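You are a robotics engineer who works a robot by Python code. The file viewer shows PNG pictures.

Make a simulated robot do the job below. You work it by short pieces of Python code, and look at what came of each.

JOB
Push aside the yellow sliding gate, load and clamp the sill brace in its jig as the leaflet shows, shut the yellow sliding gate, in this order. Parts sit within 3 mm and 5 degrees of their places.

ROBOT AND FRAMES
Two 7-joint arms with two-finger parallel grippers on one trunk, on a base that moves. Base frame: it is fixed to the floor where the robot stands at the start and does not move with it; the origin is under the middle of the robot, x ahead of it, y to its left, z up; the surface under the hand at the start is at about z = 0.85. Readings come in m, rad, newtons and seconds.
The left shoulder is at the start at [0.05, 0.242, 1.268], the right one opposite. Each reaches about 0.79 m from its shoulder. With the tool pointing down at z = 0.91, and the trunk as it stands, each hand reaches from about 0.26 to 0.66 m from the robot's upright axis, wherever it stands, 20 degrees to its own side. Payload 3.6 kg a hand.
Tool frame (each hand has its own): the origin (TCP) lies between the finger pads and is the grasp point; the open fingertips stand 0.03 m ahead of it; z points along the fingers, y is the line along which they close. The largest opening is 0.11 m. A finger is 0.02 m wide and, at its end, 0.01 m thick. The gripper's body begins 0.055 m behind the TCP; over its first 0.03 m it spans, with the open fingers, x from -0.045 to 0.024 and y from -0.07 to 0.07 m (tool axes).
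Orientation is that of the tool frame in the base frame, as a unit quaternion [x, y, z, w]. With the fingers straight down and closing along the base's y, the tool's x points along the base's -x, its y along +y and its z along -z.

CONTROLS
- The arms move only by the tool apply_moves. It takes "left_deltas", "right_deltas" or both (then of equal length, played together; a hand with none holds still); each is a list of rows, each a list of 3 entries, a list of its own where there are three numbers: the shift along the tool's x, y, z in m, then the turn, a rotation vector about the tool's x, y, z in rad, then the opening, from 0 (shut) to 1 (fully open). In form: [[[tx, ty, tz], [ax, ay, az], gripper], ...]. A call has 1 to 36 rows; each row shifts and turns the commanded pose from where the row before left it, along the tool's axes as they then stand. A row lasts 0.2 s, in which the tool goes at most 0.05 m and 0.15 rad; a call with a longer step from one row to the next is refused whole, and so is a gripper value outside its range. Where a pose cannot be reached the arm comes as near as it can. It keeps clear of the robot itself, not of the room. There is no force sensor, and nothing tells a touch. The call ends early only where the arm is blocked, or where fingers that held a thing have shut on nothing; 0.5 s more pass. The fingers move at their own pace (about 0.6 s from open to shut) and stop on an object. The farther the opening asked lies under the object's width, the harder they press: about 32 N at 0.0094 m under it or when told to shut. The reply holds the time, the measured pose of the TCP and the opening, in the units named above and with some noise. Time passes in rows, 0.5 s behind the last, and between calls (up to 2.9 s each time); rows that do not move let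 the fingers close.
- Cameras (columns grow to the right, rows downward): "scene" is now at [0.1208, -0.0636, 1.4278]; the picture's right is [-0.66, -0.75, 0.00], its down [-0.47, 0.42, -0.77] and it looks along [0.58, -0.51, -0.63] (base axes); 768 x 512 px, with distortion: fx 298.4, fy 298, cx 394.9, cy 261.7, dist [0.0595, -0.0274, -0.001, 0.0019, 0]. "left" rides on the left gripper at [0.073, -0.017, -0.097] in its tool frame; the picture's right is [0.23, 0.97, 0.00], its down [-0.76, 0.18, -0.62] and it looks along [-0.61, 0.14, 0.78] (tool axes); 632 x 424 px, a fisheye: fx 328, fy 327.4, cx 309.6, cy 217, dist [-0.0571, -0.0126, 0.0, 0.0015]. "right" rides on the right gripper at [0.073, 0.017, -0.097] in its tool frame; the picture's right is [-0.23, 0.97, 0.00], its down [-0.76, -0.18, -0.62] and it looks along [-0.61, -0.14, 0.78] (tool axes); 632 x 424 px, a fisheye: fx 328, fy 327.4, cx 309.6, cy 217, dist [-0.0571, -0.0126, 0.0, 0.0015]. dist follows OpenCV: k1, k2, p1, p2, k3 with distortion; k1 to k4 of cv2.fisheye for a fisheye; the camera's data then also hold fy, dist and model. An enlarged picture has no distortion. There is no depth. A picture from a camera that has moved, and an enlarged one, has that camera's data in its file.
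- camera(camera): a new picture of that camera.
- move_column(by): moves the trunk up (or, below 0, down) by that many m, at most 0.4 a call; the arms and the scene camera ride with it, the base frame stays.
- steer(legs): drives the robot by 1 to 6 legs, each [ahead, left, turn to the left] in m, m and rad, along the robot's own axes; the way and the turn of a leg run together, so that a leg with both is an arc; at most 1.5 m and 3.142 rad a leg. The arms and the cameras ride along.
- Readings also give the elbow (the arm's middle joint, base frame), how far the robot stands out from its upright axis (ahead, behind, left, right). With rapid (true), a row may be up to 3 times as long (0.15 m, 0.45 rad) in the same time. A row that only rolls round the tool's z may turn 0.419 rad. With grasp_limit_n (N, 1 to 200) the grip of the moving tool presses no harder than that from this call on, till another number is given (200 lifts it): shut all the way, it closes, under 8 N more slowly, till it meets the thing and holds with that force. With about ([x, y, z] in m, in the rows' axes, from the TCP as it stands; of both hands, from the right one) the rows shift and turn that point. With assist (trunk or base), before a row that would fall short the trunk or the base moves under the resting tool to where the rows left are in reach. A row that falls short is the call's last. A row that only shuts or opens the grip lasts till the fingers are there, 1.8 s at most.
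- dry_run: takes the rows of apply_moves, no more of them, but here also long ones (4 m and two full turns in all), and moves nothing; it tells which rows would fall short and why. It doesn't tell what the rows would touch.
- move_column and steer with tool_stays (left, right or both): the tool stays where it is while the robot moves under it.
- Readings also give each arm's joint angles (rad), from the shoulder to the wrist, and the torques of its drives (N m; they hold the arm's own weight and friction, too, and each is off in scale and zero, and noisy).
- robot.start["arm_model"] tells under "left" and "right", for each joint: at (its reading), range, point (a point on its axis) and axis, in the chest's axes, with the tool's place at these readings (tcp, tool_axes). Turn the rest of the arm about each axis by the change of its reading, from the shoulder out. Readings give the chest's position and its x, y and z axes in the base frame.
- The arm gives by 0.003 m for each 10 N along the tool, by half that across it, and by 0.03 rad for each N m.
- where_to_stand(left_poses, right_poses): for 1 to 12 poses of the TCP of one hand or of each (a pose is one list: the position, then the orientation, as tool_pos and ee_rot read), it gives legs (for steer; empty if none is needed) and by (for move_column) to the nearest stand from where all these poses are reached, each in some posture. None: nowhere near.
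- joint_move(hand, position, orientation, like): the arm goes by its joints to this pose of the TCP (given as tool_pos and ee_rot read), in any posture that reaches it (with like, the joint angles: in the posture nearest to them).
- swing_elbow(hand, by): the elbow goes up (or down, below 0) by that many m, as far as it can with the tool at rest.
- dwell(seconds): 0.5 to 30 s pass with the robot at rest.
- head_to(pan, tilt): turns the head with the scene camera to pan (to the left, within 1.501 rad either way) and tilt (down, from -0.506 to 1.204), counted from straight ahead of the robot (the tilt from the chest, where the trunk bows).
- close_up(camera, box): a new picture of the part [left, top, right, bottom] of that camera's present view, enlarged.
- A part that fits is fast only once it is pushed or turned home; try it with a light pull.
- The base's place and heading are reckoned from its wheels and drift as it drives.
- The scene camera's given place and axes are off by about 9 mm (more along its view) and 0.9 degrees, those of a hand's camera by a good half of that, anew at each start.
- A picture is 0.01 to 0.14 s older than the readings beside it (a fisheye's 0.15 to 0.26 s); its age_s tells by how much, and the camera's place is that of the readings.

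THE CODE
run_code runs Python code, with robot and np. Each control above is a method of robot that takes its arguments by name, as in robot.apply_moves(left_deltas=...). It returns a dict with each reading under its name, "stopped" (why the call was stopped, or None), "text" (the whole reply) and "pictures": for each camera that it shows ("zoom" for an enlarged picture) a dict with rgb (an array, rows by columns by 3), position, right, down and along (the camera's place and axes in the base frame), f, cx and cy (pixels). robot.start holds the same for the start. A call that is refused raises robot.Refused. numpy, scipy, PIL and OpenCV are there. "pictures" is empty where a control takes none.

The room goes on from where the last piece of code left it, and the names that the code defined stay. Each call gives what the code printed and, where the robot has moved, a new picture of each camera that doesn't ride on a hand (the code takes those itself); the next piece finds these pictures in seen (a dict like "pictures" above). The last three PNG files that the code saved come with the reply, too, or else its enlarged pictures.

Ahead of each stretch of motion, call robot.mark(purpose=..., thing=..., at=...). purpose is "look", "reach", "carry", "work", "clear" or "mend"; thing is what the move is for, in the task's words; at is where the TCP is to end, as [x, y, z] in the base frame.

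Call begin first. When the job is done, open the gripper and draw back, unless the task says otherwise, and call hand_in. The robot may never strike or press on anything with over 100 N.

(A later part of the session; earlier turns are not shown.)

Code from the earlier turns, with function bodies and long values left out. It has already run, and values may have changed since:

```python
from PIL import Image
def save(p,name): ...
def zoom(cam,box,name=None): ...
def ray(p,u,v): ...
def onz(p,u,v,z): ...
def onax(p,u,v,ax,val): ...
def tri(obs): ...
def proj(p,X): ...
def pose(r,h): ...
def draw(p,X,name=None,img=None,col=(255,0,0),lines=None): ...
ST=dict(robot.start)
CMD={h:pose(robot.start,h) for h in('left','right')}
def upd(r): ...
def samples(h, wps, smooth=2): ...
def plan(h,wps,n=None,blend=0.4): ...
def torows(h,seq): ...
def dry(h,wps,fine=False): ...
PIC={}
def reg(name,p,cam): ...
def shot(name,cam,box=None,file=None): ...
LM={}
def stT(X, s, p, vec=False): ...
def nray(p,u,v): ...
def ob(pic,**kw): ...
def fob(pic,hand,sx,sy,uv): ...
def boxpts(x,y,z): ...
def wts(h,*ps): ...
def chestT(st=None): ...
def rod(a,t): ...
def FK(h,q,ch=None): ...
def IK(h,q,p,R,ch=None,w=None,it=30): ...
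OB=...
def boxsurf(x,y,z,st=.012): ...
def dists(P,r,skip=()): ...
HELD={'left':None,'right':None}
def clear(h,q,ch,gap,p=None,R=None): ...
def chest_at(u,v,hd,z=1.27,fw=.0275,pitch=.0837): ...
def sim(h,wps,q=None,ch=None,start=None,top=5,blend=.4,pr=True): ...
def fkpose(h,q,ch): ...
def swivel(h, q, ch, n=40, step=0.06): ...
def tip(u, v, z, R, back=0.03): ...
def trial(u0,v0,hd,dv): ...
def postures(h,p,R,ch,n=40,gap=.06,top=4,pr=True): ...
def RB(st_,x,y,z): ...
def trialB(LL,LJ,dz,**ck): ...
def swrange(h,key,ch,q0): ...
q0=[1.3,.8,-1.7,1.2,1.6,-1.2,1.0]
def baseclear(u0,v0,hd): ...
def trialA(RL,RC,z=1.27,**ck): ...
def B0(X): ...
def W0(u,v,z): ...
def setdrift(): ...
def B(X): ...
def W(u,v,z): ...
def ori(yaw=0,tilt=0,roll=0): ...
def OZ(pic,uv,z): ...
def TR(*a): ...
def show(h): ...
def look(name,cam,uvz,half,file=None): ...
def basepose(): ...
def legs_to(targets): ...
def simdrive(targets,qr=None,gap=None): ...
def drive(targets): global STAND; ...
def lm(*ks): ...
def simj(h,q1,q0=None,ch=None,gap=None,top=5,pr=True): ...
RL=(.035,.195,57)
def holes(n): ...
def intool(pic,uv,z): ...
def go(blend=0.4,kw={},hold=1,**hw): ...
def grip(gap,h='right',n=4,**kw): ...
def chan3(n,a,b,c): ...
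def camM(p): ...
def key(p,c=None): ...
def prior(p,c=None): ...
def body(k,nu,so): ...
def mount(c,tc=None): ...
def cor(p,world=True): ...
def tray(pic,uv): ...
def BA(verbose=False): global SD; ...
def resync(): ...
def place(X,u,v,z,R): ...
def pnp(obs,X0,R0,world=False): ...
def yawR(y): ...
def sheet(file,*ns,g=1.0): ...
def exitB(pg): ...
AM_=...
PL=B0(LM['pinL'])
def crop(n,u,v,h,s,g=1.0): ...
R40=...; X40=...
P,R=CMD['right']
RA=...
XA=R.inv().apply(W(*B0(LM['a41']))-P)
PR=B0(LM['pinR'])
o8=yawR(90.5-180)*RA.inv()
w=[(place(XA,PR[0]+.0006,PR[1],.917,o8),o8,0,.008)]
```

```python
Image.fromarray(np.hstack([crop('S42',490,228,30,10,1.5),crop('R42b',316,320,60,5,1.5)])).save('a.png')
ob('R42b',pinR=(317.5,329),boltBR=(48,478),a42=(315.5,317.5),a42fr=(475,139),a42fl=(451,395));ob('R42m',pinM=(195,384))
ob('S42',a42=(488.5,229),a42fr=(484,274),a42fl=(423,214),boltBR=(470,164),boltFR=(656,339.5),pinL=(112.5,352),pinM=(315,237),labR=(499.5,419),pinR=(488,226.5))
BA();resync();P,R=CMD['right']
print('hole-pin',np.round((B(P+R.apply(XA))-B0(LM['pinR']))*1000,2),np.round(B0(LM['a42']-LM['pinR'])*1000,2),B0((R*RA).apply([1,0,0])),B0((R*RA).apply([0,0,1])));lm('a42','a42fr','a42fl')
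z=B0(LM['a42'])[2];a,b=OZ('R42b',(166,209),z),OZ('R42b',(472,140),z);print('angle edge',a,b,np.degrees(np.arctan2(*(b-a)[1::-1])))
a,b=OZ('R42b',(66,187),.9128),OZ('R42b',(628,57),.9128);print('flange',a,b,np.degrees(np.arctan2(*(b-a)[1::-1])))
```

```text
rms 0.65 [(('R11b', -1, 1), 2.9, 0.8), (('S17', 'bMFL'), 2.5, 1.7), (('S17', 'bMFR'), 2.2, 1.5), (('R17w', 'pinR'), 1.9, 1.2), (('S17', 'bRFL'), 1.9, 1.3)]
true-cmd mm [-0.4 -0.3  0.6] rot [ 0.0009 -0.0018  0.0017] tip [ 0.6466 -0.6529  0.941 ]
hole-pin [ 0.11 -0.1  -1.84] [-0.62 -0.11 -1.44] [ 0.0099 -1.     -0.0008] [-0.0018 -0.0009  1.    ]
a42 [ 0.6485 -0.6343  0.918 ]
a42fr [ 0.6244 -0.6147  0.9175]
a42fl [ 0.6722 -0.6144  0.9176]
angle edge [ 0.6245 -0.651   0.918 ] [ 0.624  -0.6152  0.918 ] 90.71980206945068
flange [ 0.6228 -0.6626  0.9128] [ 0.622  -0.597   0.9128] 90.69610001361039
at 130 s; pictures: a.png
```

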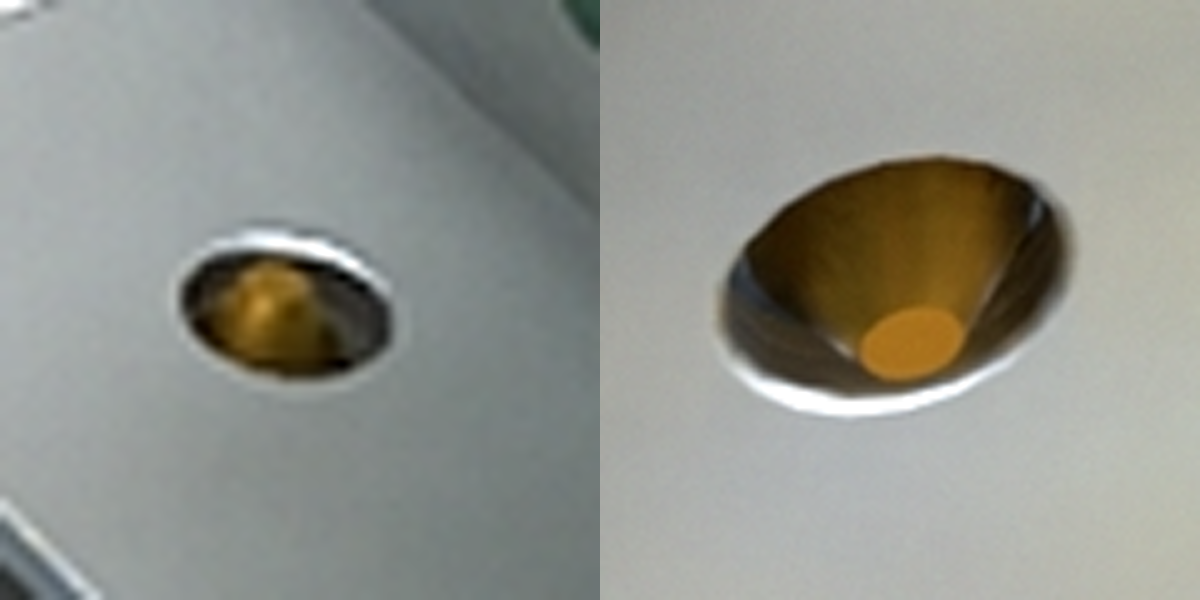

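```python
def force(t0):
    t,M,P_,A=FK('right',ST['right_joint angles']);J=np.cross(A,t+M@[0,0,.04]-P_);w_=1/np.array([.8,.8,.8,.6,.2,.2,.1])
    return B0(-np.linalg.lstsq(J*w_[:,None],(np.array(ST['right_joint torques'])-t0)*w_,rcond=None)[0])
t0=np.array(ST['right_joint torques']);P,R=CMD['right']
r=go(right=[(P+W0(.0012,0,-.001),R,0,.005),(P+W0(.0012,0,-.007),R,0,.012)],hold=1);F=force(t0);print('force',F)
shot('R43b','right',[270,50,430,210]);look('S43','scene',(.65,-.58,.92),64,'c.png');sheet('b.png','R43b',g=1.3)
```

```text
right uvz [ 0.6343 -0.6519  0.9611] tip [ 0.648  -0.6519  0.9344] err mm [0.2 1.  0.4] rot err [-0.0011 -0.      0.0025] gap 0.0018 elbow [ 0.2691 -0.6617  1.2155] 
  q [1.984, 2.019, -2.154, 1.51, 1.611, -0.948, 0.41] tau [0.45, -5.51, 7.05, 0.88, -0.08, 0.48, 0.05] chest [ 0.0473 -0.1682  1.2703] t 132.2
force [-1.6324 -0.7591  0.2561]
at 132 s; pictures: scene, c.png, b.png
```

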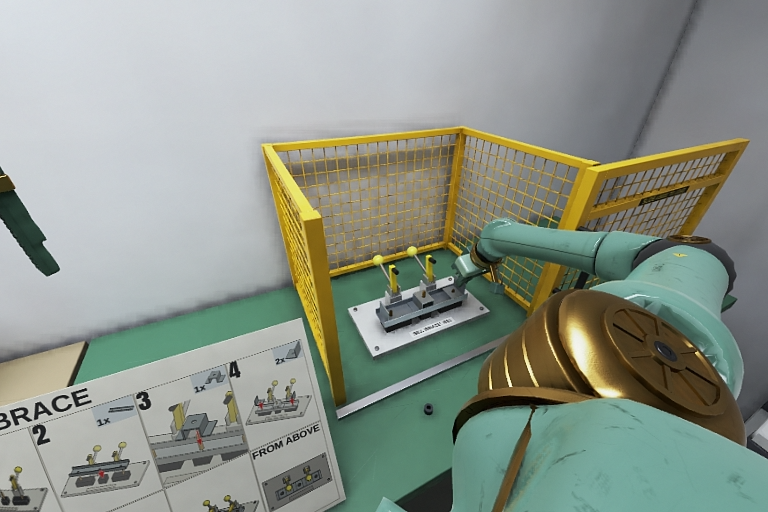

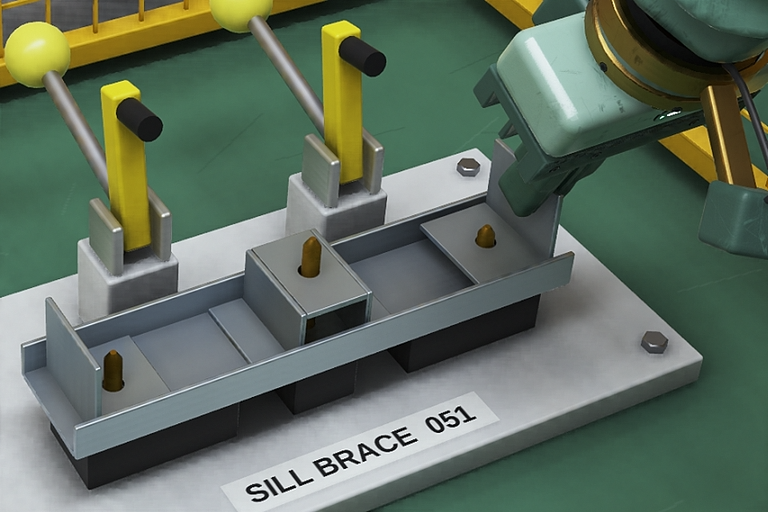

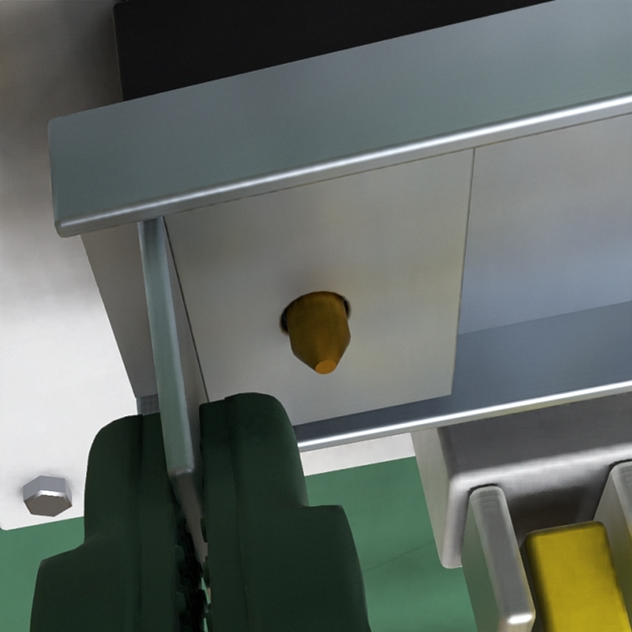

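```python
P,R=CMD['right']
robot.mark(purpose='carry',thing='second angle',at=(P+[0,0,-.0105]).tolist())
r=go(right=[(P+W0(0,0,-.0105),R,0,.018)],hold=0);F=force(t0);print('force',F)
if np.linalg.norm(F)<12:
    robot.mark(purpose='clear',thing='second angle',at=(P+W0(-.015,0,.045)).tolist())
    r=grip(.015,n=3);HELD['right']=None
shot('R44b','right',[270,50,430,210]);look('S44','scene',(.65,-.58,.92),64,'c.png');sheet('b.png','R44b',g=1.3);look('S44n','scene',B0(LM['ringA']),64,'a.png')
OB['angR']=((.625,-.654,.85),(.673,-.651,.937))
P,R=CMD['right'];oR=ori(90.4,0);RA_=B0(LM['ringA'])
w9=[(P+W0(-.015,0,.05),R,.016,.1),(tip(RA_[0]+.03,RA_[1]-.03,.96,oR),oR,.036),(tip(RA_[0],RA_[1],.885,oR),oR,.036,.12)]
q=sim('right',w9,top=6);dry('right',w9+[(tip(RA_[0],RA_[1],.853,oR),oR)],True)
```

```text
right uvz [ 0.633  -0.6511  0.9508] tip [ 0.6467 -0.6512  0.9241] err mm [-1.1  1.7  0.6] rot err [-0.0002  0.0001 -0.0014] gap 0.0018 elbow [ 0.2696 -0.6574  1.2153] 
  q [1.99, 2.009, -2.194, 1.494, 1.604, -0.906, 0.4] tau [0.93, -5.45, 5.6, 0.97, -0.11, 0.25, 0.03] chest [ 0.0473 -0.1681  1.2704] t 133.3
force [-2.7348 -0.9309  4.0777]
stopped None
right uvz [ 0.6339 -0.6509  0.9517] tip [ 0.6476 -0.6509  0.925 ] err mm [-0.2  2.   1.5] rot err [-0.0002  0.0001 -0.0014] gap 0.015 elbow [ 0.2748 -0.6579  1.2142] 
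  q [1.991, 2.009, -2.197, 1.492, 1.604, -0.902, 0.398] tau [0.49, -6.53, 6.48, 0.6, -0.09, 0.37, 0.05] chest [ 0.0473 -0.1681  1.2703] t 134.3
right 21 rows ikerr 0.0002 dq 0.10 q [ 1.65  1.82 -2.27  2.36  1.39 -1.29  0.04] margin [0.98 0.41 0.29 0.14 1.09 1.31 2.56] elbow [ 0.318  -0.6473  1.2503] 
     fingers-angR 6@0, fingers-pinR 11@0, fingers-chan 27@0, fingers-blocks 28@0, fingers-table 35@20, fingers-postR 52@0
every row is in reach
at 134 s; pictures: scene, c.png, b.png, a.png
```

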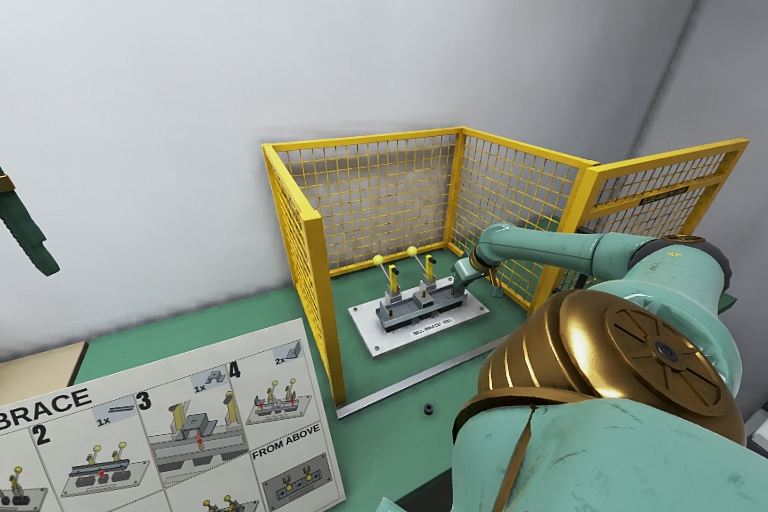

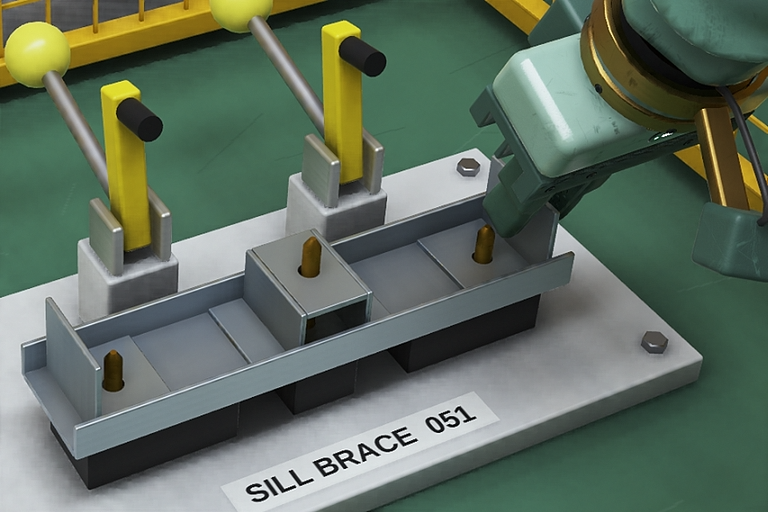

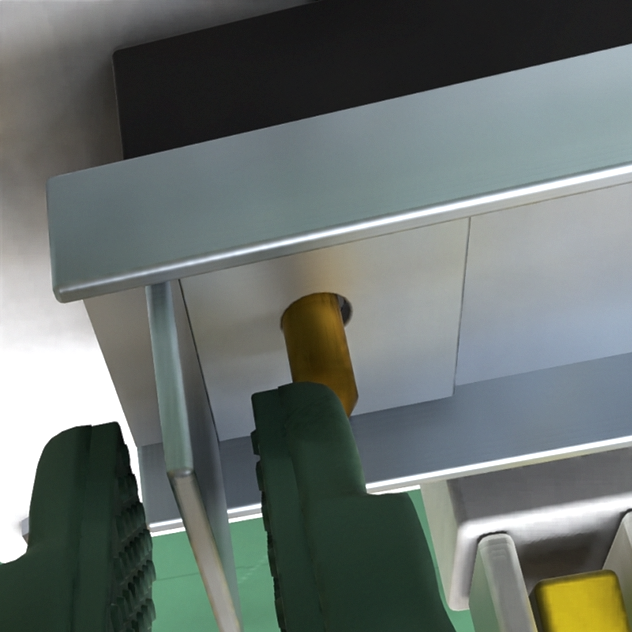

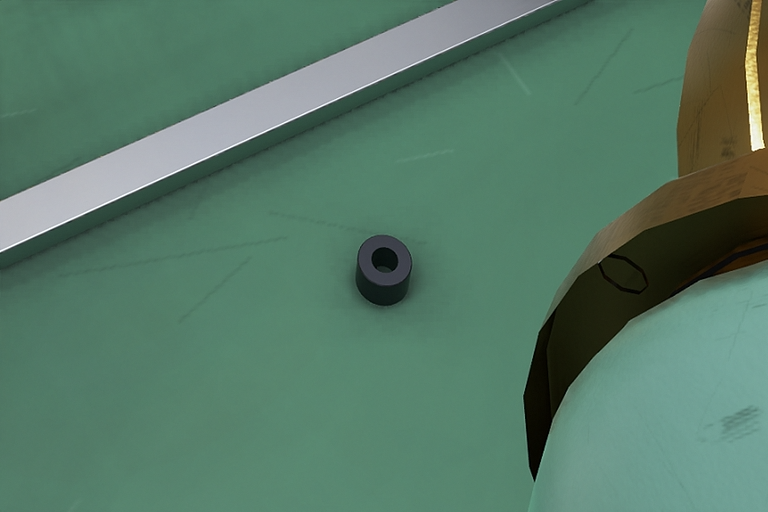

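```python
robot.mark(purpose='reach',thing='first ring',at=tip(RA_[0],RA_[1],.853,oR).tolist())
r=go(right=w9,hold=2);look('R45n','right',RA_,53,'a.png');look('S45','scene',(.65,-.54,.92),70,'b.png');shot('R45','right',file='c.png')
```

```text
right uvz [ 0.4185 -0.4163  0.9158] tip [ 0.4185 -0.4163  0.8858] err mm [-1.   2.1  0.8] rot err [0.     0.     0.0004] gap 0.0369 elbow [ 0.3238 -0.6457  1.2554] 
  q [1.557, 1.803, -2.197, 2.367, 1.375, -1.262, 0.049] tau [2.23, 1.32, 3.95, 2.6, 0.04, -0.06, 0.0] chest [ 0.0459 -0.1677  1.2703] t 139.0
at 139 s; pictures: scene, a.png, b.png, c.png
```

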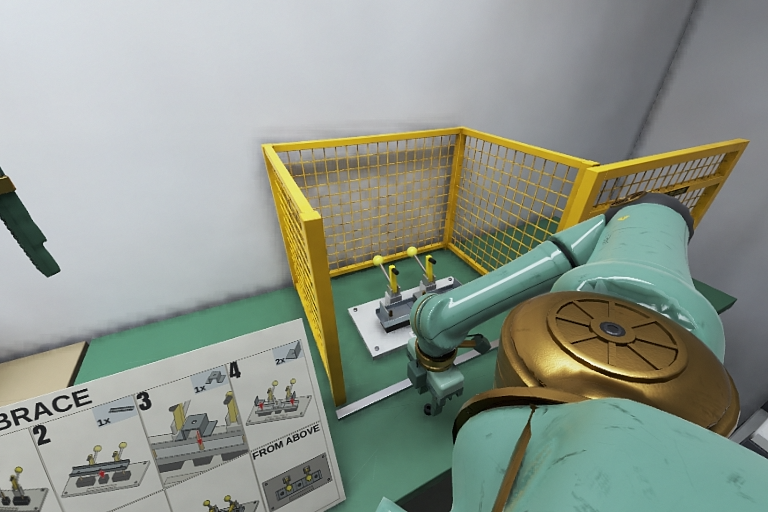

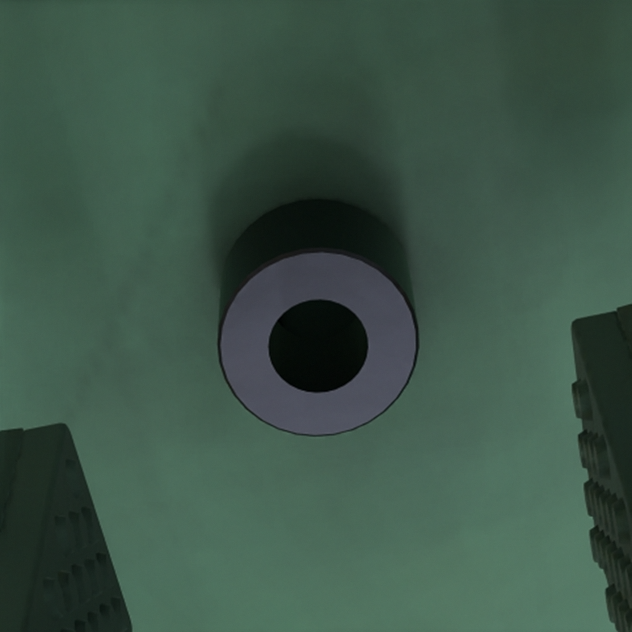

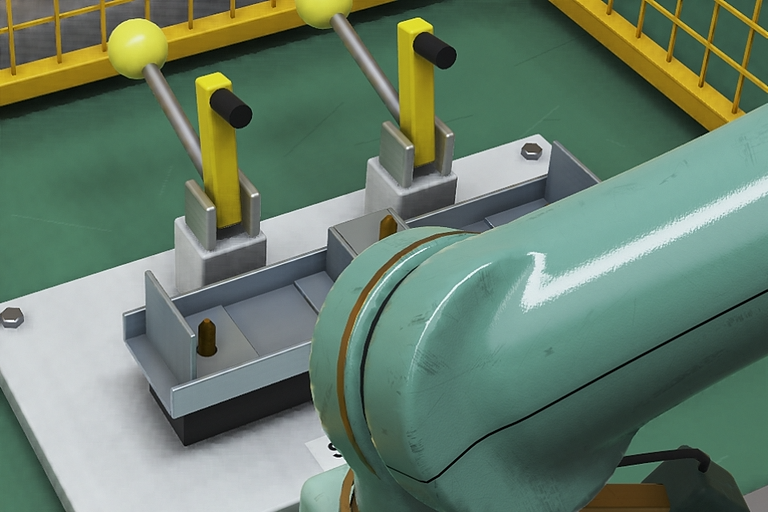

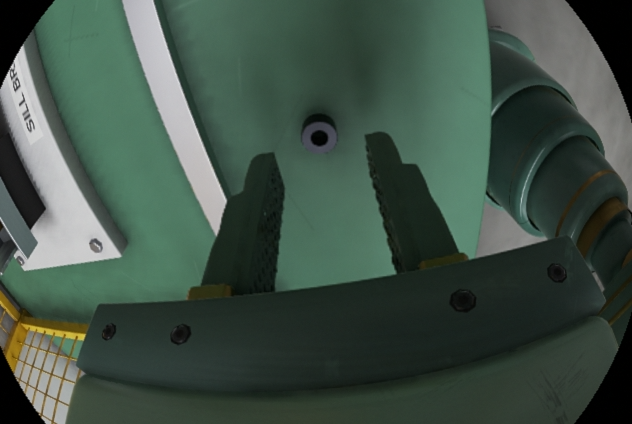

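```python
ob('R45n',ringA=(318.5,345.5));ob('S44n',ringA=(384.5,259.5));ob('R45',boltFL=(95,247))
BA();resync();lm('ringA','ringB')
zr=B0(LM['ringA'])[2];c=OZ('R45n',(318.5,345.5),zr)
RO=np.linalg.norm(OZ('R45n',(218.5,344),zr)-OZ('R45n',(419,344),zr))/2;RI=np.linalg.norm(OZ('R45n',(269,345.5),zr)-OZ('R45n',(368.5,345.5),zr))/2
print(c,RO,RI,[(z,round(float(np.linalg.norm((OZ('R45n',(318,198.5),z)-c)[:2])),4)) for z in(.848,.85,.852)])
oR=ori(90.4,0);pg=tip(c[0],c[1],.8533,oR)
r=go(right=[(pg,oR,.036,.06)],hold=0);r=grip(0,n=4);shot('R46n','right',[272,120,377,225])
robot.mark(purpose='carry',thing='first ring',at=tip(PL[0],PL[1],.904,oR).tolist())
r=go(right=[(pg+[0,0,.03],oR,0,.07)],hold=0);shot('R47n','right',[272,120,377,225]);sheet('a.png','R46n','R47n',g=1.6)
```

```text
rms 0.65 [(('R11b', -1, 1), 2.9, 0.8), (('S17', 'bMFL'), 2.5, 1.7), (('S17', 'bMFR'), 2.2, 1.5), (('R17w', 'pinR'), 1.9, 1.2), (('S17', 'bRFL'), 1.9, 1.3)]
true-cmd mm [-1.3  0.9  0.6] rot [-0.     -0.0002 -0.0007] tip [ 0.4183 -0.4176  0.8856]
ringA [ 0.4192 -0.4182  0.8613]
ringB [0.7775 0.1377 0.8613]
[ 0.4192 -0.4181  0.8613] 0.008964782453914326 0.004451396788500885 [(0.848, 0.0084), (0.85, 0.0091), (0.852, 0.0098)]
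right uvz [ 0.4201 -0.418   0.8845] tip [ 0.4201 -0.418   0.8545] err mm [0.9 0.1 1.2] rot err [-0.      0.      0.0007] gap 0.0369 elbow [ 0.3489 -0.6299  1.2553] 
  q [1.426, 1.705, -2.189, 2.288, 1.255, -1.11, 0.08] tau [2.81, 2.09, 3.3, 2.62, -0.08, -0.02, 0.1] chest [ 0.0473 -0.1675  1.2698] t 140.4
stopped None
right uvz [ 0.4194 -0.4167  0.8835] tip [ 0.4194 -0.4167  0.8535] err mm [0.2 1.3 0.2] rot err [-0.      0.      0.0007] gap 0.0164 elbow [ 0.3445 -0.6323  1.2577] 
  q [1.424, 1.702, -2.19, 2.288, 1.253, -1.108, 0.084] tau [2.98, 2.41, 3.42, 2.5, -0.03, 0.01, 0.05] chest [ 0.0473 -0.1675  1.2698] t 141.5
right uvz [ 0.4211 -0.4178  0.914 ] tip [ 0.4211 -0.4178  0.884 ] err mm [1.9 0.2 0.7] rot err [ 0.0012  0.0016 -0.0009] gap 0.0164 elbow [ 0.3316 -0.6414  1.263 ] 
  q [1.435, 1.784, -2.096, 2.358, 1.365, -1.22, 0.052] tau [2.7, 2.07, 3.74, 2.31, -0.07, -0.03, 0.1] chest [ 0.0473 -0.1675  1.2698] t 142.8
at 143 s; pictures: scene, a.png
```

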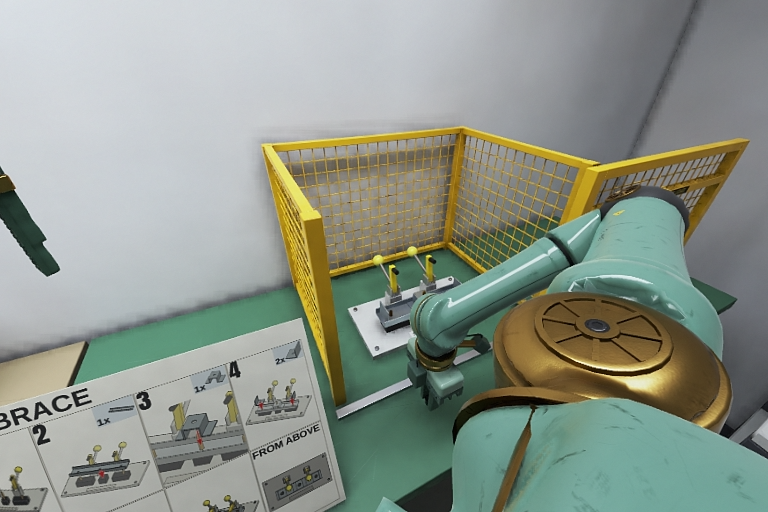

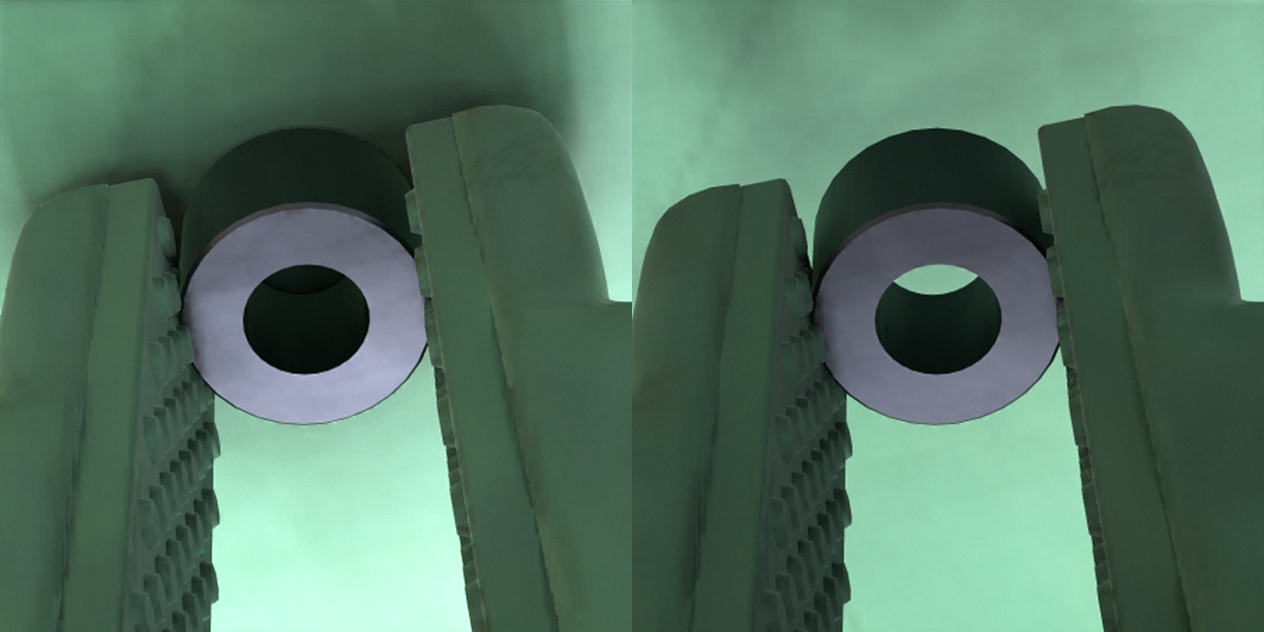

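```python
def ringpose(pic,uv,wpx):
    o_,d=tray(pic,uv);q=cor(pic,False);return o_+d*(q['f']*2*RI/wpx)/(d@q['along'])
XR=ringpose('R47n',(306.5,319.5),126.3);print(XR)
o_,d=tray('R47n',(306.5,319.5));XR2=o_+d*(.0222-o_[2])/d[2];print(XR2);XR=(XR+XR2)/2
RING=np.array([[.009*np.cos(a),.009*np.sin(a),z] for a in np.linspace(0,6.28,9) for z in(0,-.0113)])
HELD['right']=XR+(oR.inv()*yawR(0)).apply(RING);PL=B0(LM['pinL'])
w=[(place(XR,.45,-.425,.96,oR),oR,0,.16),(place(XR,PL[0]-.005,PL[1],.975,oR),oR,0,.18),(place(XR,PL[0],PL[1],.955,oR),oR,0,.08),(place(XR,PL[0],PL[1],.936,oR),oR,0,.05)]
q=sim('right',w,top=7)
if np.linalg.norm(XR-[0,0,.022])<.004:
    r=go(right=w,hold=2);shot('R48n','right',[272,100,377,205]);shot('R48w','right',[170,0,430,10]);shot('R48a','right',[120,90,470,290]);sheet('a.png','R48n','R48w','R48a',g=1.3);look('S48','scene',(.65,-.48,.92),64,'b.png')
```

```text
[0.0005 0.0001 0.0219]
[0.0004 0.     0.0222]
right 13 rows ikerr 0.0000 dq 0.16 q [ 1.52  1.46 -1.81  1.52  1.98 -1.42 -0.53] margin [1.39 0.7  0.49 0.14 0.85 1.31 2.47] elbow [ 0.4159 -0.5813  1.2528] 
     fingers-angL 6@11, held-angL 8@10, held-pinL 9@12, fingers-pinL 12@12, body-padL 18@12, body-armL 19@12, held-chan 28@12
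right uvz [ 0.6489 -0.443   0.9576] tip [ 0.6489 -0.443   0.9276] err mm [ 0.9  0.6 -0.5] rot err [0.     0.     0.0007] gap 0.0164 elbow [ 0.4153 -0.5783  1.2493] 
  q [1.415, 1.457, -1.691, 1.517, 1.974, -1.436, -0.524] tau [9.0, 3.66, 5.96, 0.05, -0.06, -0.03, 0.08] chest [ 0.0475 -0.1676  1.2698] t 145.9
at 146 s; pictures: scene, a.png, b.png
```

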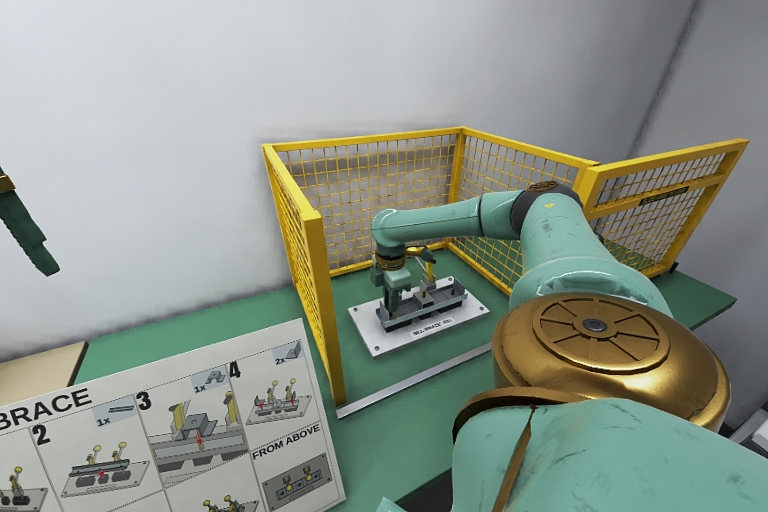

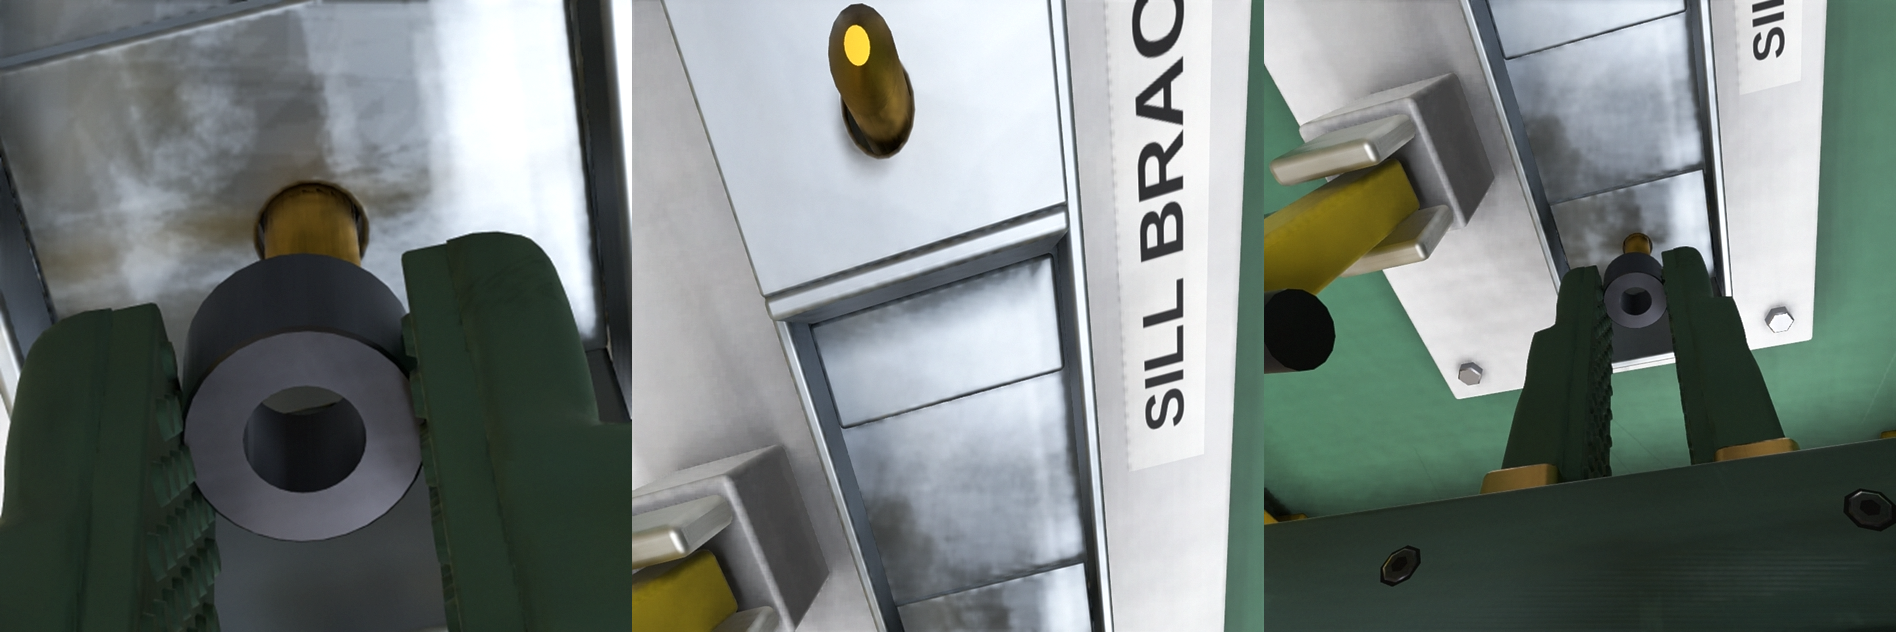

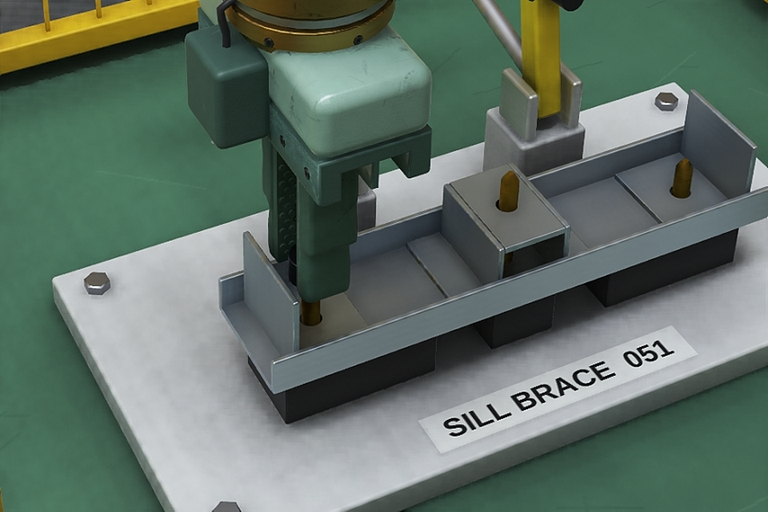

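```python
ob('R48w',pinM=(225,45.5),labL=(571,454));ob('R48a',boltFL=(516.5,322),boltBL=(204.5,375.5))
BA();resync();P,R=CMD['right'];PL=B0(LM['pinL']);pb=OZ('R48n',(312.5,231),.9002)
print('ring',B(P+R.apply(XR)),'pin',PL,'pin foot',pb,ringpose('R48n',(305.5,439),122))
T=(PL[:2]+pb[:2])/2;t0=np.array(ST['right_joint torques']);oR=ori(90.4,0)
if np.linalg.norm(B(P+R.apply(XR))[:2]-T)<.003:
    r=go(right=[(place(XR,*T,.932,oR),oR,0,.01),(place(XR,*T,.9225,oR),oR,0,.015)],hold=1);F=force(t0);print('force',F)
    shot('R49n','right',[272,100,377,205]);sheet('a.png','R49n',g=1.5)
```

```text
rms 0.65 [(('R11b', -1, 1), 2.9, 0.8), (('S17', 'bMFL'), 2.5, 1.7), (('S17', 'bMFR'), 2.2, 1.5), (('R17w', 'pinR'), 1.9, 1.3), (('S17', 'bRFL'), 1.9, 1.3)]
true-cmd mm [ 1.  -0.1  0. ] rot [ 0.0009  0.0001 -0.0004] tip [ 0.6491 -0.4437  0.9281]
ring [ 0.6491 -0.4441  0.936 ] pin [ 0.6479 -0.444   0.9196] pin foot [ 0.6474 -0.4437  0.9002] [0.0001 0.     0.0227]
right uvz [ 0.648  -0.4426  0.9447] tip [ 0.648  -0.4426  0.9147] err mm [0.3 0.8 0.1] rot err [0.     0.     0.0009] gap 0.0164 elbow [ 0.4185 -0.577   1.249 ] 
  q [1.386, 1.443, -1.7, 1.504, 1.957, -1.388, -0.541] tau [9.4, 3.21, 6.18, -0.35, -0.04, -0.05, 0.04] chest [ 0.0475 -0.1677  1.2698] t 148.1
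force [-0.2499 -0.0669 -0.5669]
at 148 s; pictures: scene, a.png
```

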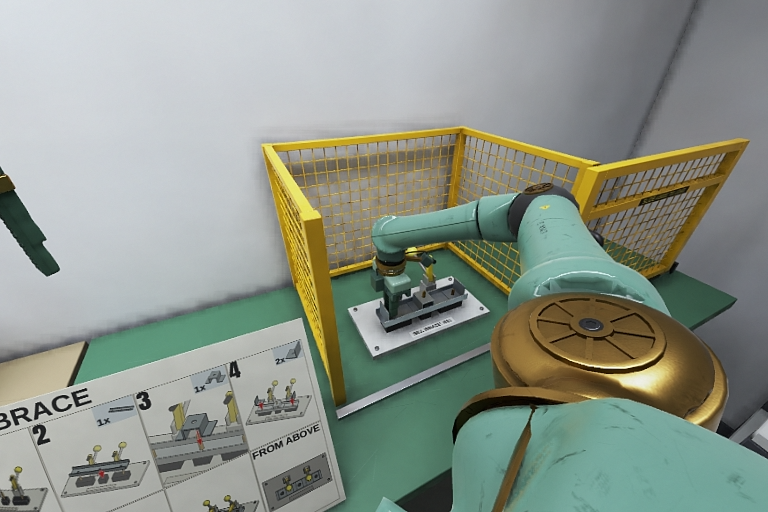

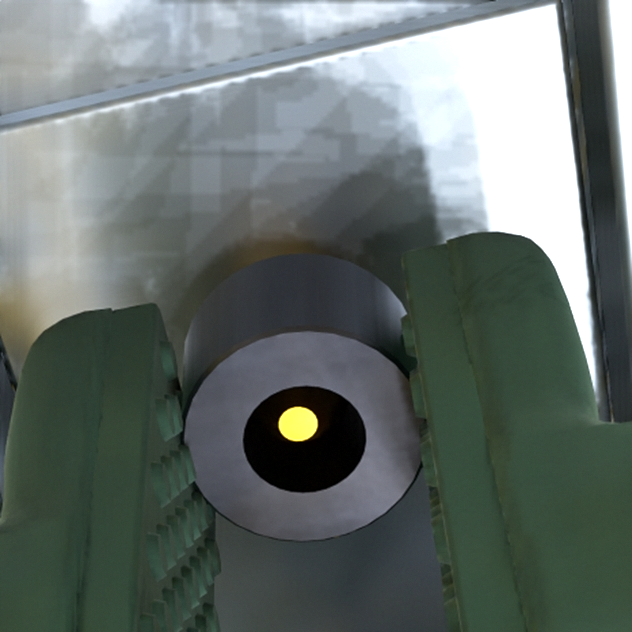

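```python
P,R=CMD['right']
r=go(right=[(P+W0(.0005,0,-.002),R,0,.015),(P+W0(.0005,0,-.0108),R,0,.018)],hold=0);F=force(t0);print('force',F)
shot('R50n','right',[272,100,377,205])
if np.linalg.norm(F)<15:
    robot.mark(purpose='clear',thing='first ring',at=(P+W0(0,0,.05)).tolist())
    r=grip(.0235,n=3);HELD['right']=None
shot('R51n','right',[272,100,377,205]);sheet('a.png','R50n','R51n',g=1.5)
```

```text
right uvz [ 0.6492 -0.4425  0.9348] tip [ 0.6492 -0.4425  0.9048] err mm [1.  0.9 1. ] rot err [0.     0.     0.0009] gap 0.0164 elbow [ 0.4233 -0.5767  1.245 ] 
  q [1.365, 1.429, -1.707, 1.484, 1.95, -1.354, -0.559] tau [7.87, 3.36, 5.17, -0.61, -0.2, 0.06, 0.03] chest [ 0.0464 -0.1676  1.2703] t 149.4
force [-1.2818  0.2677  4.1478]
stopped None
right uvz [ 0.6481 -0.4434  0.933 ] tip [ 0.648  -0.4434  0.903 ] err mm [-0.1  0.  -0.8] rot err [0.0012 0.0016 0.0009] gap 0.0234 elbow [ 0.4233 -0.5767  1.245 ] 
  q [1.363, 1.428, -1.707, 1.482, 1.948, -1.351, -0.56] tau [9.19, 4.37, 5.81, -0.16, -0.06, 0.0, 0.07] chest [ 0.0467 -0.1682  1.2692] t 150.4
at 150 s; pictures: scene, a.png
```

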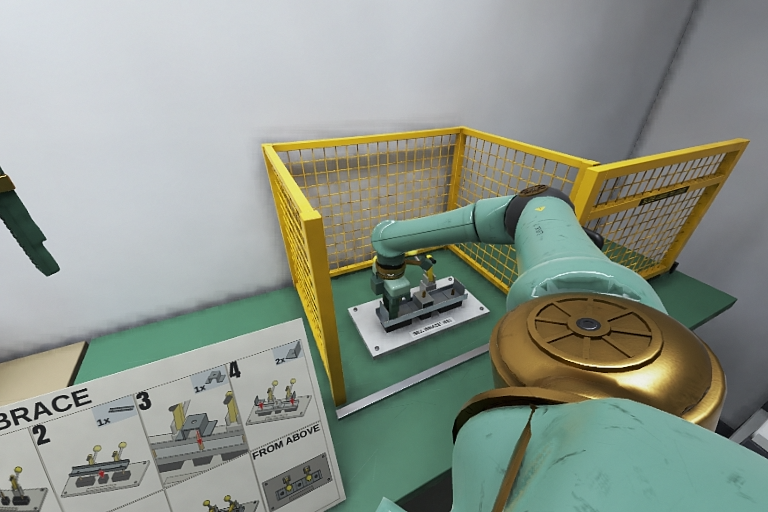

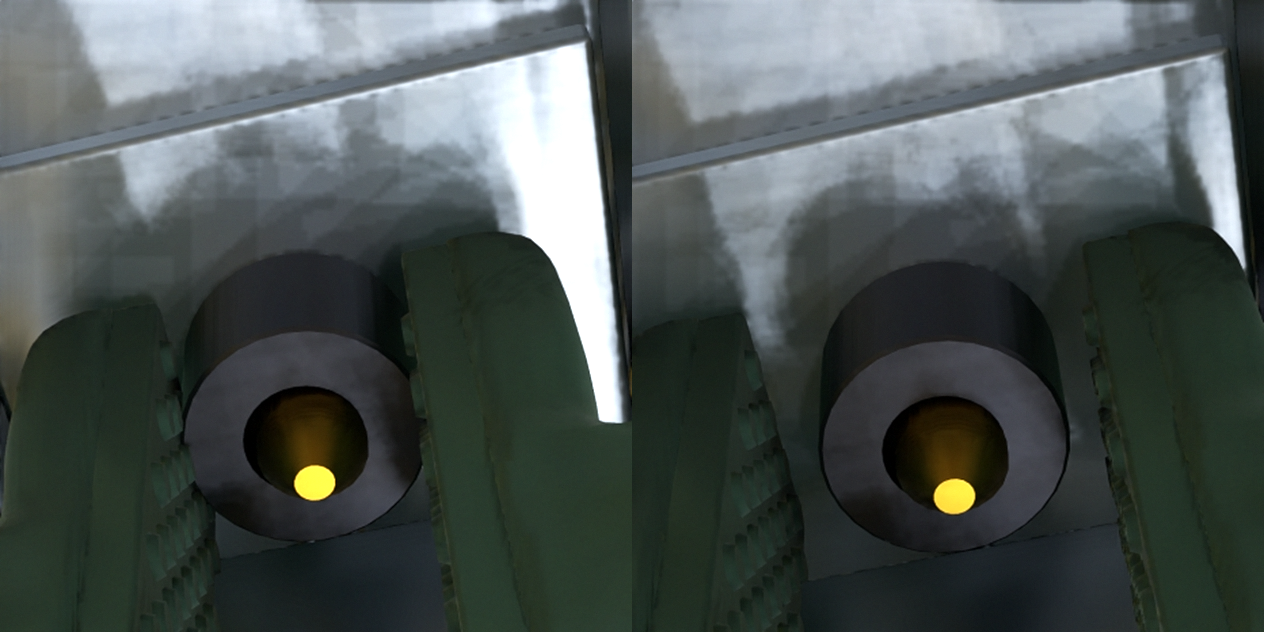

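```python
look('R51l','right',(.52,.0,.93),110,'a.png');save(PIC['R29'],'b.png')
OB['rib']=((.40,-.03,.85),(.55,.0,1.0));OB['beige']=((.40,.255,.85),(.55,.38,.93));OB['valve']=((.55,.42,.85),(.70,.9,.95))
RCp=OZ('R7w',(506,132),.8613);print(RCp)
for st_ in [(.035,.195,57),(.045,.25,57),(.05,.30,65),(.05,.20,70),(.06,.22,80),(.06,.35,80)]:
    ch=chest_at(*st_);print(st_,round(baseclear(*st_),3),B(FK('right',q0,ch)[2][1]))
    for yw,tl_ in[(0,-12),(90,0),(150,12)]:
        o=ori(yw,tl_);p=tip(RCp[0],RCp[1],.8545,o);q,er=IK('right',[.9,1.7,-1.6,2.0,1.6,-.7,.8-np.radians(yw)],p,o,ch,it=150);res_=[]
        if er>1e-3: print('   ',yw,tl_,'no');continue
        for c in swivel('right',q,ch,10,.2):
            d=clear('right',c,ch,.034,p,o);k=min((k for k in d if k!=('fingers','table')),key=d.get);res_.append((d[k],k,c))
        b=max(res_,key=lambda x:x[0]);print('   ',yw,tl_,round(b[0],3),b[1],np.round(b[2],2),np.round([x[0] for x in res_[::2]],3))
```

```text
[0.5905 0.1599 0.8613]
(0.035, 0.195, 57) 0.038 [0.2631 0.1031 1.2687]
    0 -12 0.037 ('fore', 'leaf') [ 1.91  1.55 -2.51  1.76  1.97 -1.15  1.43] [0.037 0.037 0.036 0.036 0.036 0.035 0.035 0.034 0.031]
    90 0 0.019 ('fore', 'leaf') [-0.52  1.78 -0.27  1.95  1.58 -0.8   0.15] [0.008 0.01  0.011 0.011 0.012 0.012 0.013 0.014 0.017]
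    150 12 0.046 ('fore', 'leaf') [-0.52  1.79 -0.31  1.8   2.11 -0.71 -1.46] [0.026 0.029 0.03  0.031 0.032 0.034 0.035 0.038 0.043]
(0.045, 0.25, 57) 0.037 [0.2731 0.1581 1.2687]
    0 -12 0.05 ('cam', 'leaf') [-0.17  1.78 -0.69  1.82  2.07 -0.82  1.18] [0.011 0.025 0.032 0.035 0.038 0.041 0.044 0.049 0.05  0.05 ]
    90 0 0.024 ('fore', 'leaf') [-0.59  2.05 -0.55  2.01  1.43 -0.31  0.14] [-0.017 -0.003  0.006  0.009  0.011  0.014  0.016  0.02   0.023  0.024]
    150 12 0.052 ('fore', 'leaf') [-0.5   1.96 -0.61  1.85  2.48 -0.43 -1.95] [-0.017  0.006  0.021  0.027  0.032  0.036  0.041  0.044  0.047  0.05 ]
(0.05, 0.3, 65) 0.026 [0.2887 0.2407 1.2687]
    0 -12 0.05 ('cam', 'leaf') [ 0.65  1.91 -1.71  1.85  2.15 -0.66  0.88] [-0.049 -0.019  0.012  0.029  0.042  0.049  0.05   0.05   0.05   0.05 ]
    90 0 0.025 ('fore', 'leaf') [-0.23  1.99 -1.19  2.03  0.62 -0.08  0.71] [-0.054 -0.043 -0.016  0.     0.01   0.018  0.021  0.023  0.024  0.025  0.025]
    150 12 0.053 ('fore', 'leaf') [ 0.14  1.93 -1.45  1.85  2.78 -0.37 -2.45] [-0.05  -0.029  0.002  0.021  0.036  0.042  0.047  0.05   0.053]
(0.05, 0.2, 70) 0.031 [0.2929 0.1618 1.2687]
    0 -12 0.05 ('cam', 'leaf') [ 1.1   1.88 -1.93  1.9   1.94 -0.89  1.3 ] [-0.038  0.003  0.03   0.043  0.05   0.05   0.05   0.05   0.05   0.05   0.05 ]
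    90 0 0.027 ('fore', 'leaf') [-0.43  2.03 -0.91  2.08  0.78 -0.17  0.81] [-0.054 -0.025  0.     0.013  0.019  0.024  0.025  0.026  0.027  0.027  0.027]
    150 12 0.06 ('fore', 'leaf') [-0.22  1.95 -1.08  1.92  2.84 -0.27 -2.34] [-0.047 -0.009  0.02   0.036  0.046  0.05   0.053  0.056  0.058  0.059]
(0.06, 0.22, 80) 0.029 [0.3059 0.2245 1.2687]
    0 -12 0.05 ('cam', 'leaf') [ 1.23  2.15 -2.21  1.93  1.95 -0.78  1.11] [-0.025  0.01   0.035  0.05   0.05   0.05   0.05   0.05 ]
    90 0 0.028 ('fore', 'leaf') [ 0.19  1.97 -1.69  2.1  -0.01 -0.14  1.43] [-0.019  0.004  0.017  0.023  0.025  0.027  0.027  0.028  0.028]
    150 12 0.06 ('fore', 'leaf') [ 0.58  2.   -1.97  1.93  2.85 -0.27 -2.51] [-0.005  0.022  0.041  0.049  0.055  0.058  0.06 ]
(0.06, 0.35, 80) 0.059 [0.3059 0.3545 1.2687]
    0 -12 0.05 ('cam', 'leaf') [ 0.94  2.11 -2.42  1.74  2.76 -0.46  0.03] [0.05  0.05  0.043 0.028]
    90 0 0.032 ('fore', 'leaf') [-0.78  1.82 -1.39  1.91  1.5   0.81 -0.52] [0.022 0.022 0.023 0.023 0.024 0.025 0.028 0.029 0.03  0.031 0.032]
    150 12 0.064 ('fore', 'leaf') [-0.96  1.78 -1.28  1.71  1.05  1.   -1.23] [0.049 0.053 0.056 0.059 0.061 0.063 0.064 0.064 0.064 0.064]
at 150 s; pictures: a.png, b.png
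```

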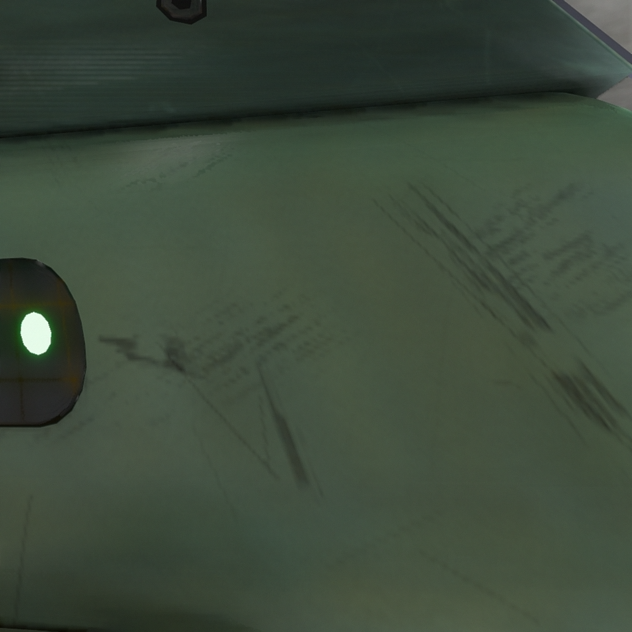

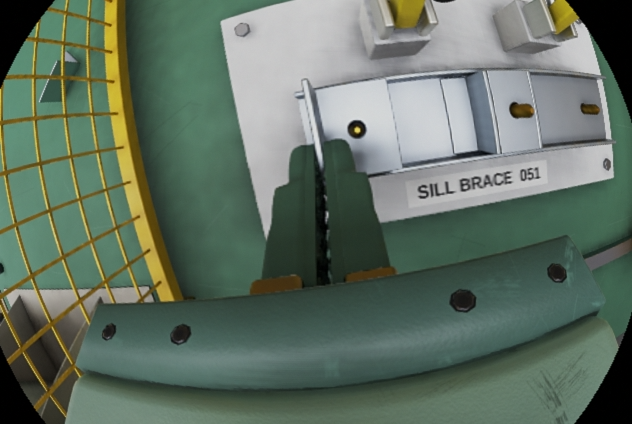

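```python
bp=basepose();P,R=CMD['right']
w=[(P+W0(0,-.001,.045),R,.0235,.08),(P+W0(-.04,-.01,.12),R,.03),(RB(bp,.155,-.475,1.205),ori(25,10),.036)]
q=sim('right',w,top=6);dry('right',w,True)
OUT=[(.015,.18,33),RL];simdrive(OUT,q,.036)
ch=chest_at(*RL);gB=B0(LM['ringB']);oB=ori(45,0)
wB=[(tip(gB[0]-.07,gB[1]-.01,1.16,oB),oB,.036),(tip(gB[0],gB[1],.885,oB),oB,.036,.16),(tip(gB[0],gB[1],.853,oB),oB,.036,.06)]
q2=sim('right',wB,q,ch,fkpose('right',q,ch),top=6)
for yw,tl_ in[(20,-14),(40,-15),(140,15)]:
    oC=ori(yw,tl_);wC=[(tip(.65,.15,1.16,oC),oC,.036),(tip(.63,.16,1.0,oC),oC,.036,.16),(tip(RCp[0]+.007,RCp[1],.885,oC),oC,.036,.16),(tip(RCp[0],RCp[1],.855,oC),oC,.036,.06)]
    q2=sim('right',wC,q,ch,fkpose('right',q,ch),top=6)
```

```text
right 16 rows ikerr 0.0001 dq 0.16 q [ 1.47  2.38 -0.97  2.41  2.61 -1.96  0.89] margin [1.39 0.19 0.86 0.11 0.25 0.9  2.11] elbow [ 0.1543 -0.6654  1.3223] 
     fingers-angL 6@0, body-padL 8@0, fingers-chan 11@0, fingers-pinL 11@0, fingers-blocks 12@0, body-armL 12@0
every row is in reach
drive end [ 0.035  0.195 57.   ] base clear 0.038 [(('right', 'body', 'cageL'), 0.055), (('right', 'fingers', 'leaf'), 0.057), (('right', 'fingers', 'cageL'), 0.07), (('right', 'flange', 'cageL'), 0.08)]
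right 19 rows ikerr 0.0001 dq 0.17 q [ 0.88  1.33 -1.28  1.03  2.03 -1.28  0.21] margin [1.52 0.22 1.29 0.14 0.27 0.64 2.05] elbow [0.5545 0.0076 1.2041] 
     fingers-table 3@18, elbow-leaf 34@18, upper-leaf 39@18, fore-leaf 44@18, fingers-leaf 57@0, elbow-cageL 71@3
right 19 rows ikerr 0.0002 dq 0.21 q [ 0.46  1.5  -0.99  1.73  1.98 -1.35  1.19] margin [1.54 0.22 1.58 0.13 0.09 0.59 1.48] elbow [ 0.5402 -0.0386  1.232 ] 
     fingers-table 3@18, cam-leaf 32@13, fore-leaf 33@18, body-beige 49@18, elbow-leaf 54@18, fingers-leaf 57@0
right 18 rows ikerr 0.0002 dq 0.28 q [ 0.39  1.45 -0.87  1.74  1.93 -1.51  0.98] margin [1.54 0.23 1.6  0.14 0.06 0.36 1.6 ] elbow [ 0.5404 -0.0332  1.2166] 
     fingers-table 2@17, fore-leaf 26@17, cam-leaf 35@12, elbow-leaf 40@17, body-beige 43@17, upper-leaf 49@17
right 26 rows ikerr 0.0001 dq 0.15 q [ 1.62  1.66 -2.23  1.78  2.   -0.99 -1.22] margin [1.22 0.2  0.34 0.12 0.1  0.51 1.78] elbow [ 0.523  -0.0711  1.2511] 
     fingers-table 2@25, fore-leaf 29@25, elbow-cageL 50@6, fingers-leaf 56@2, upper-cageL 60@6, fore-cageL 60@6
at 150 s; pictures: scene
```

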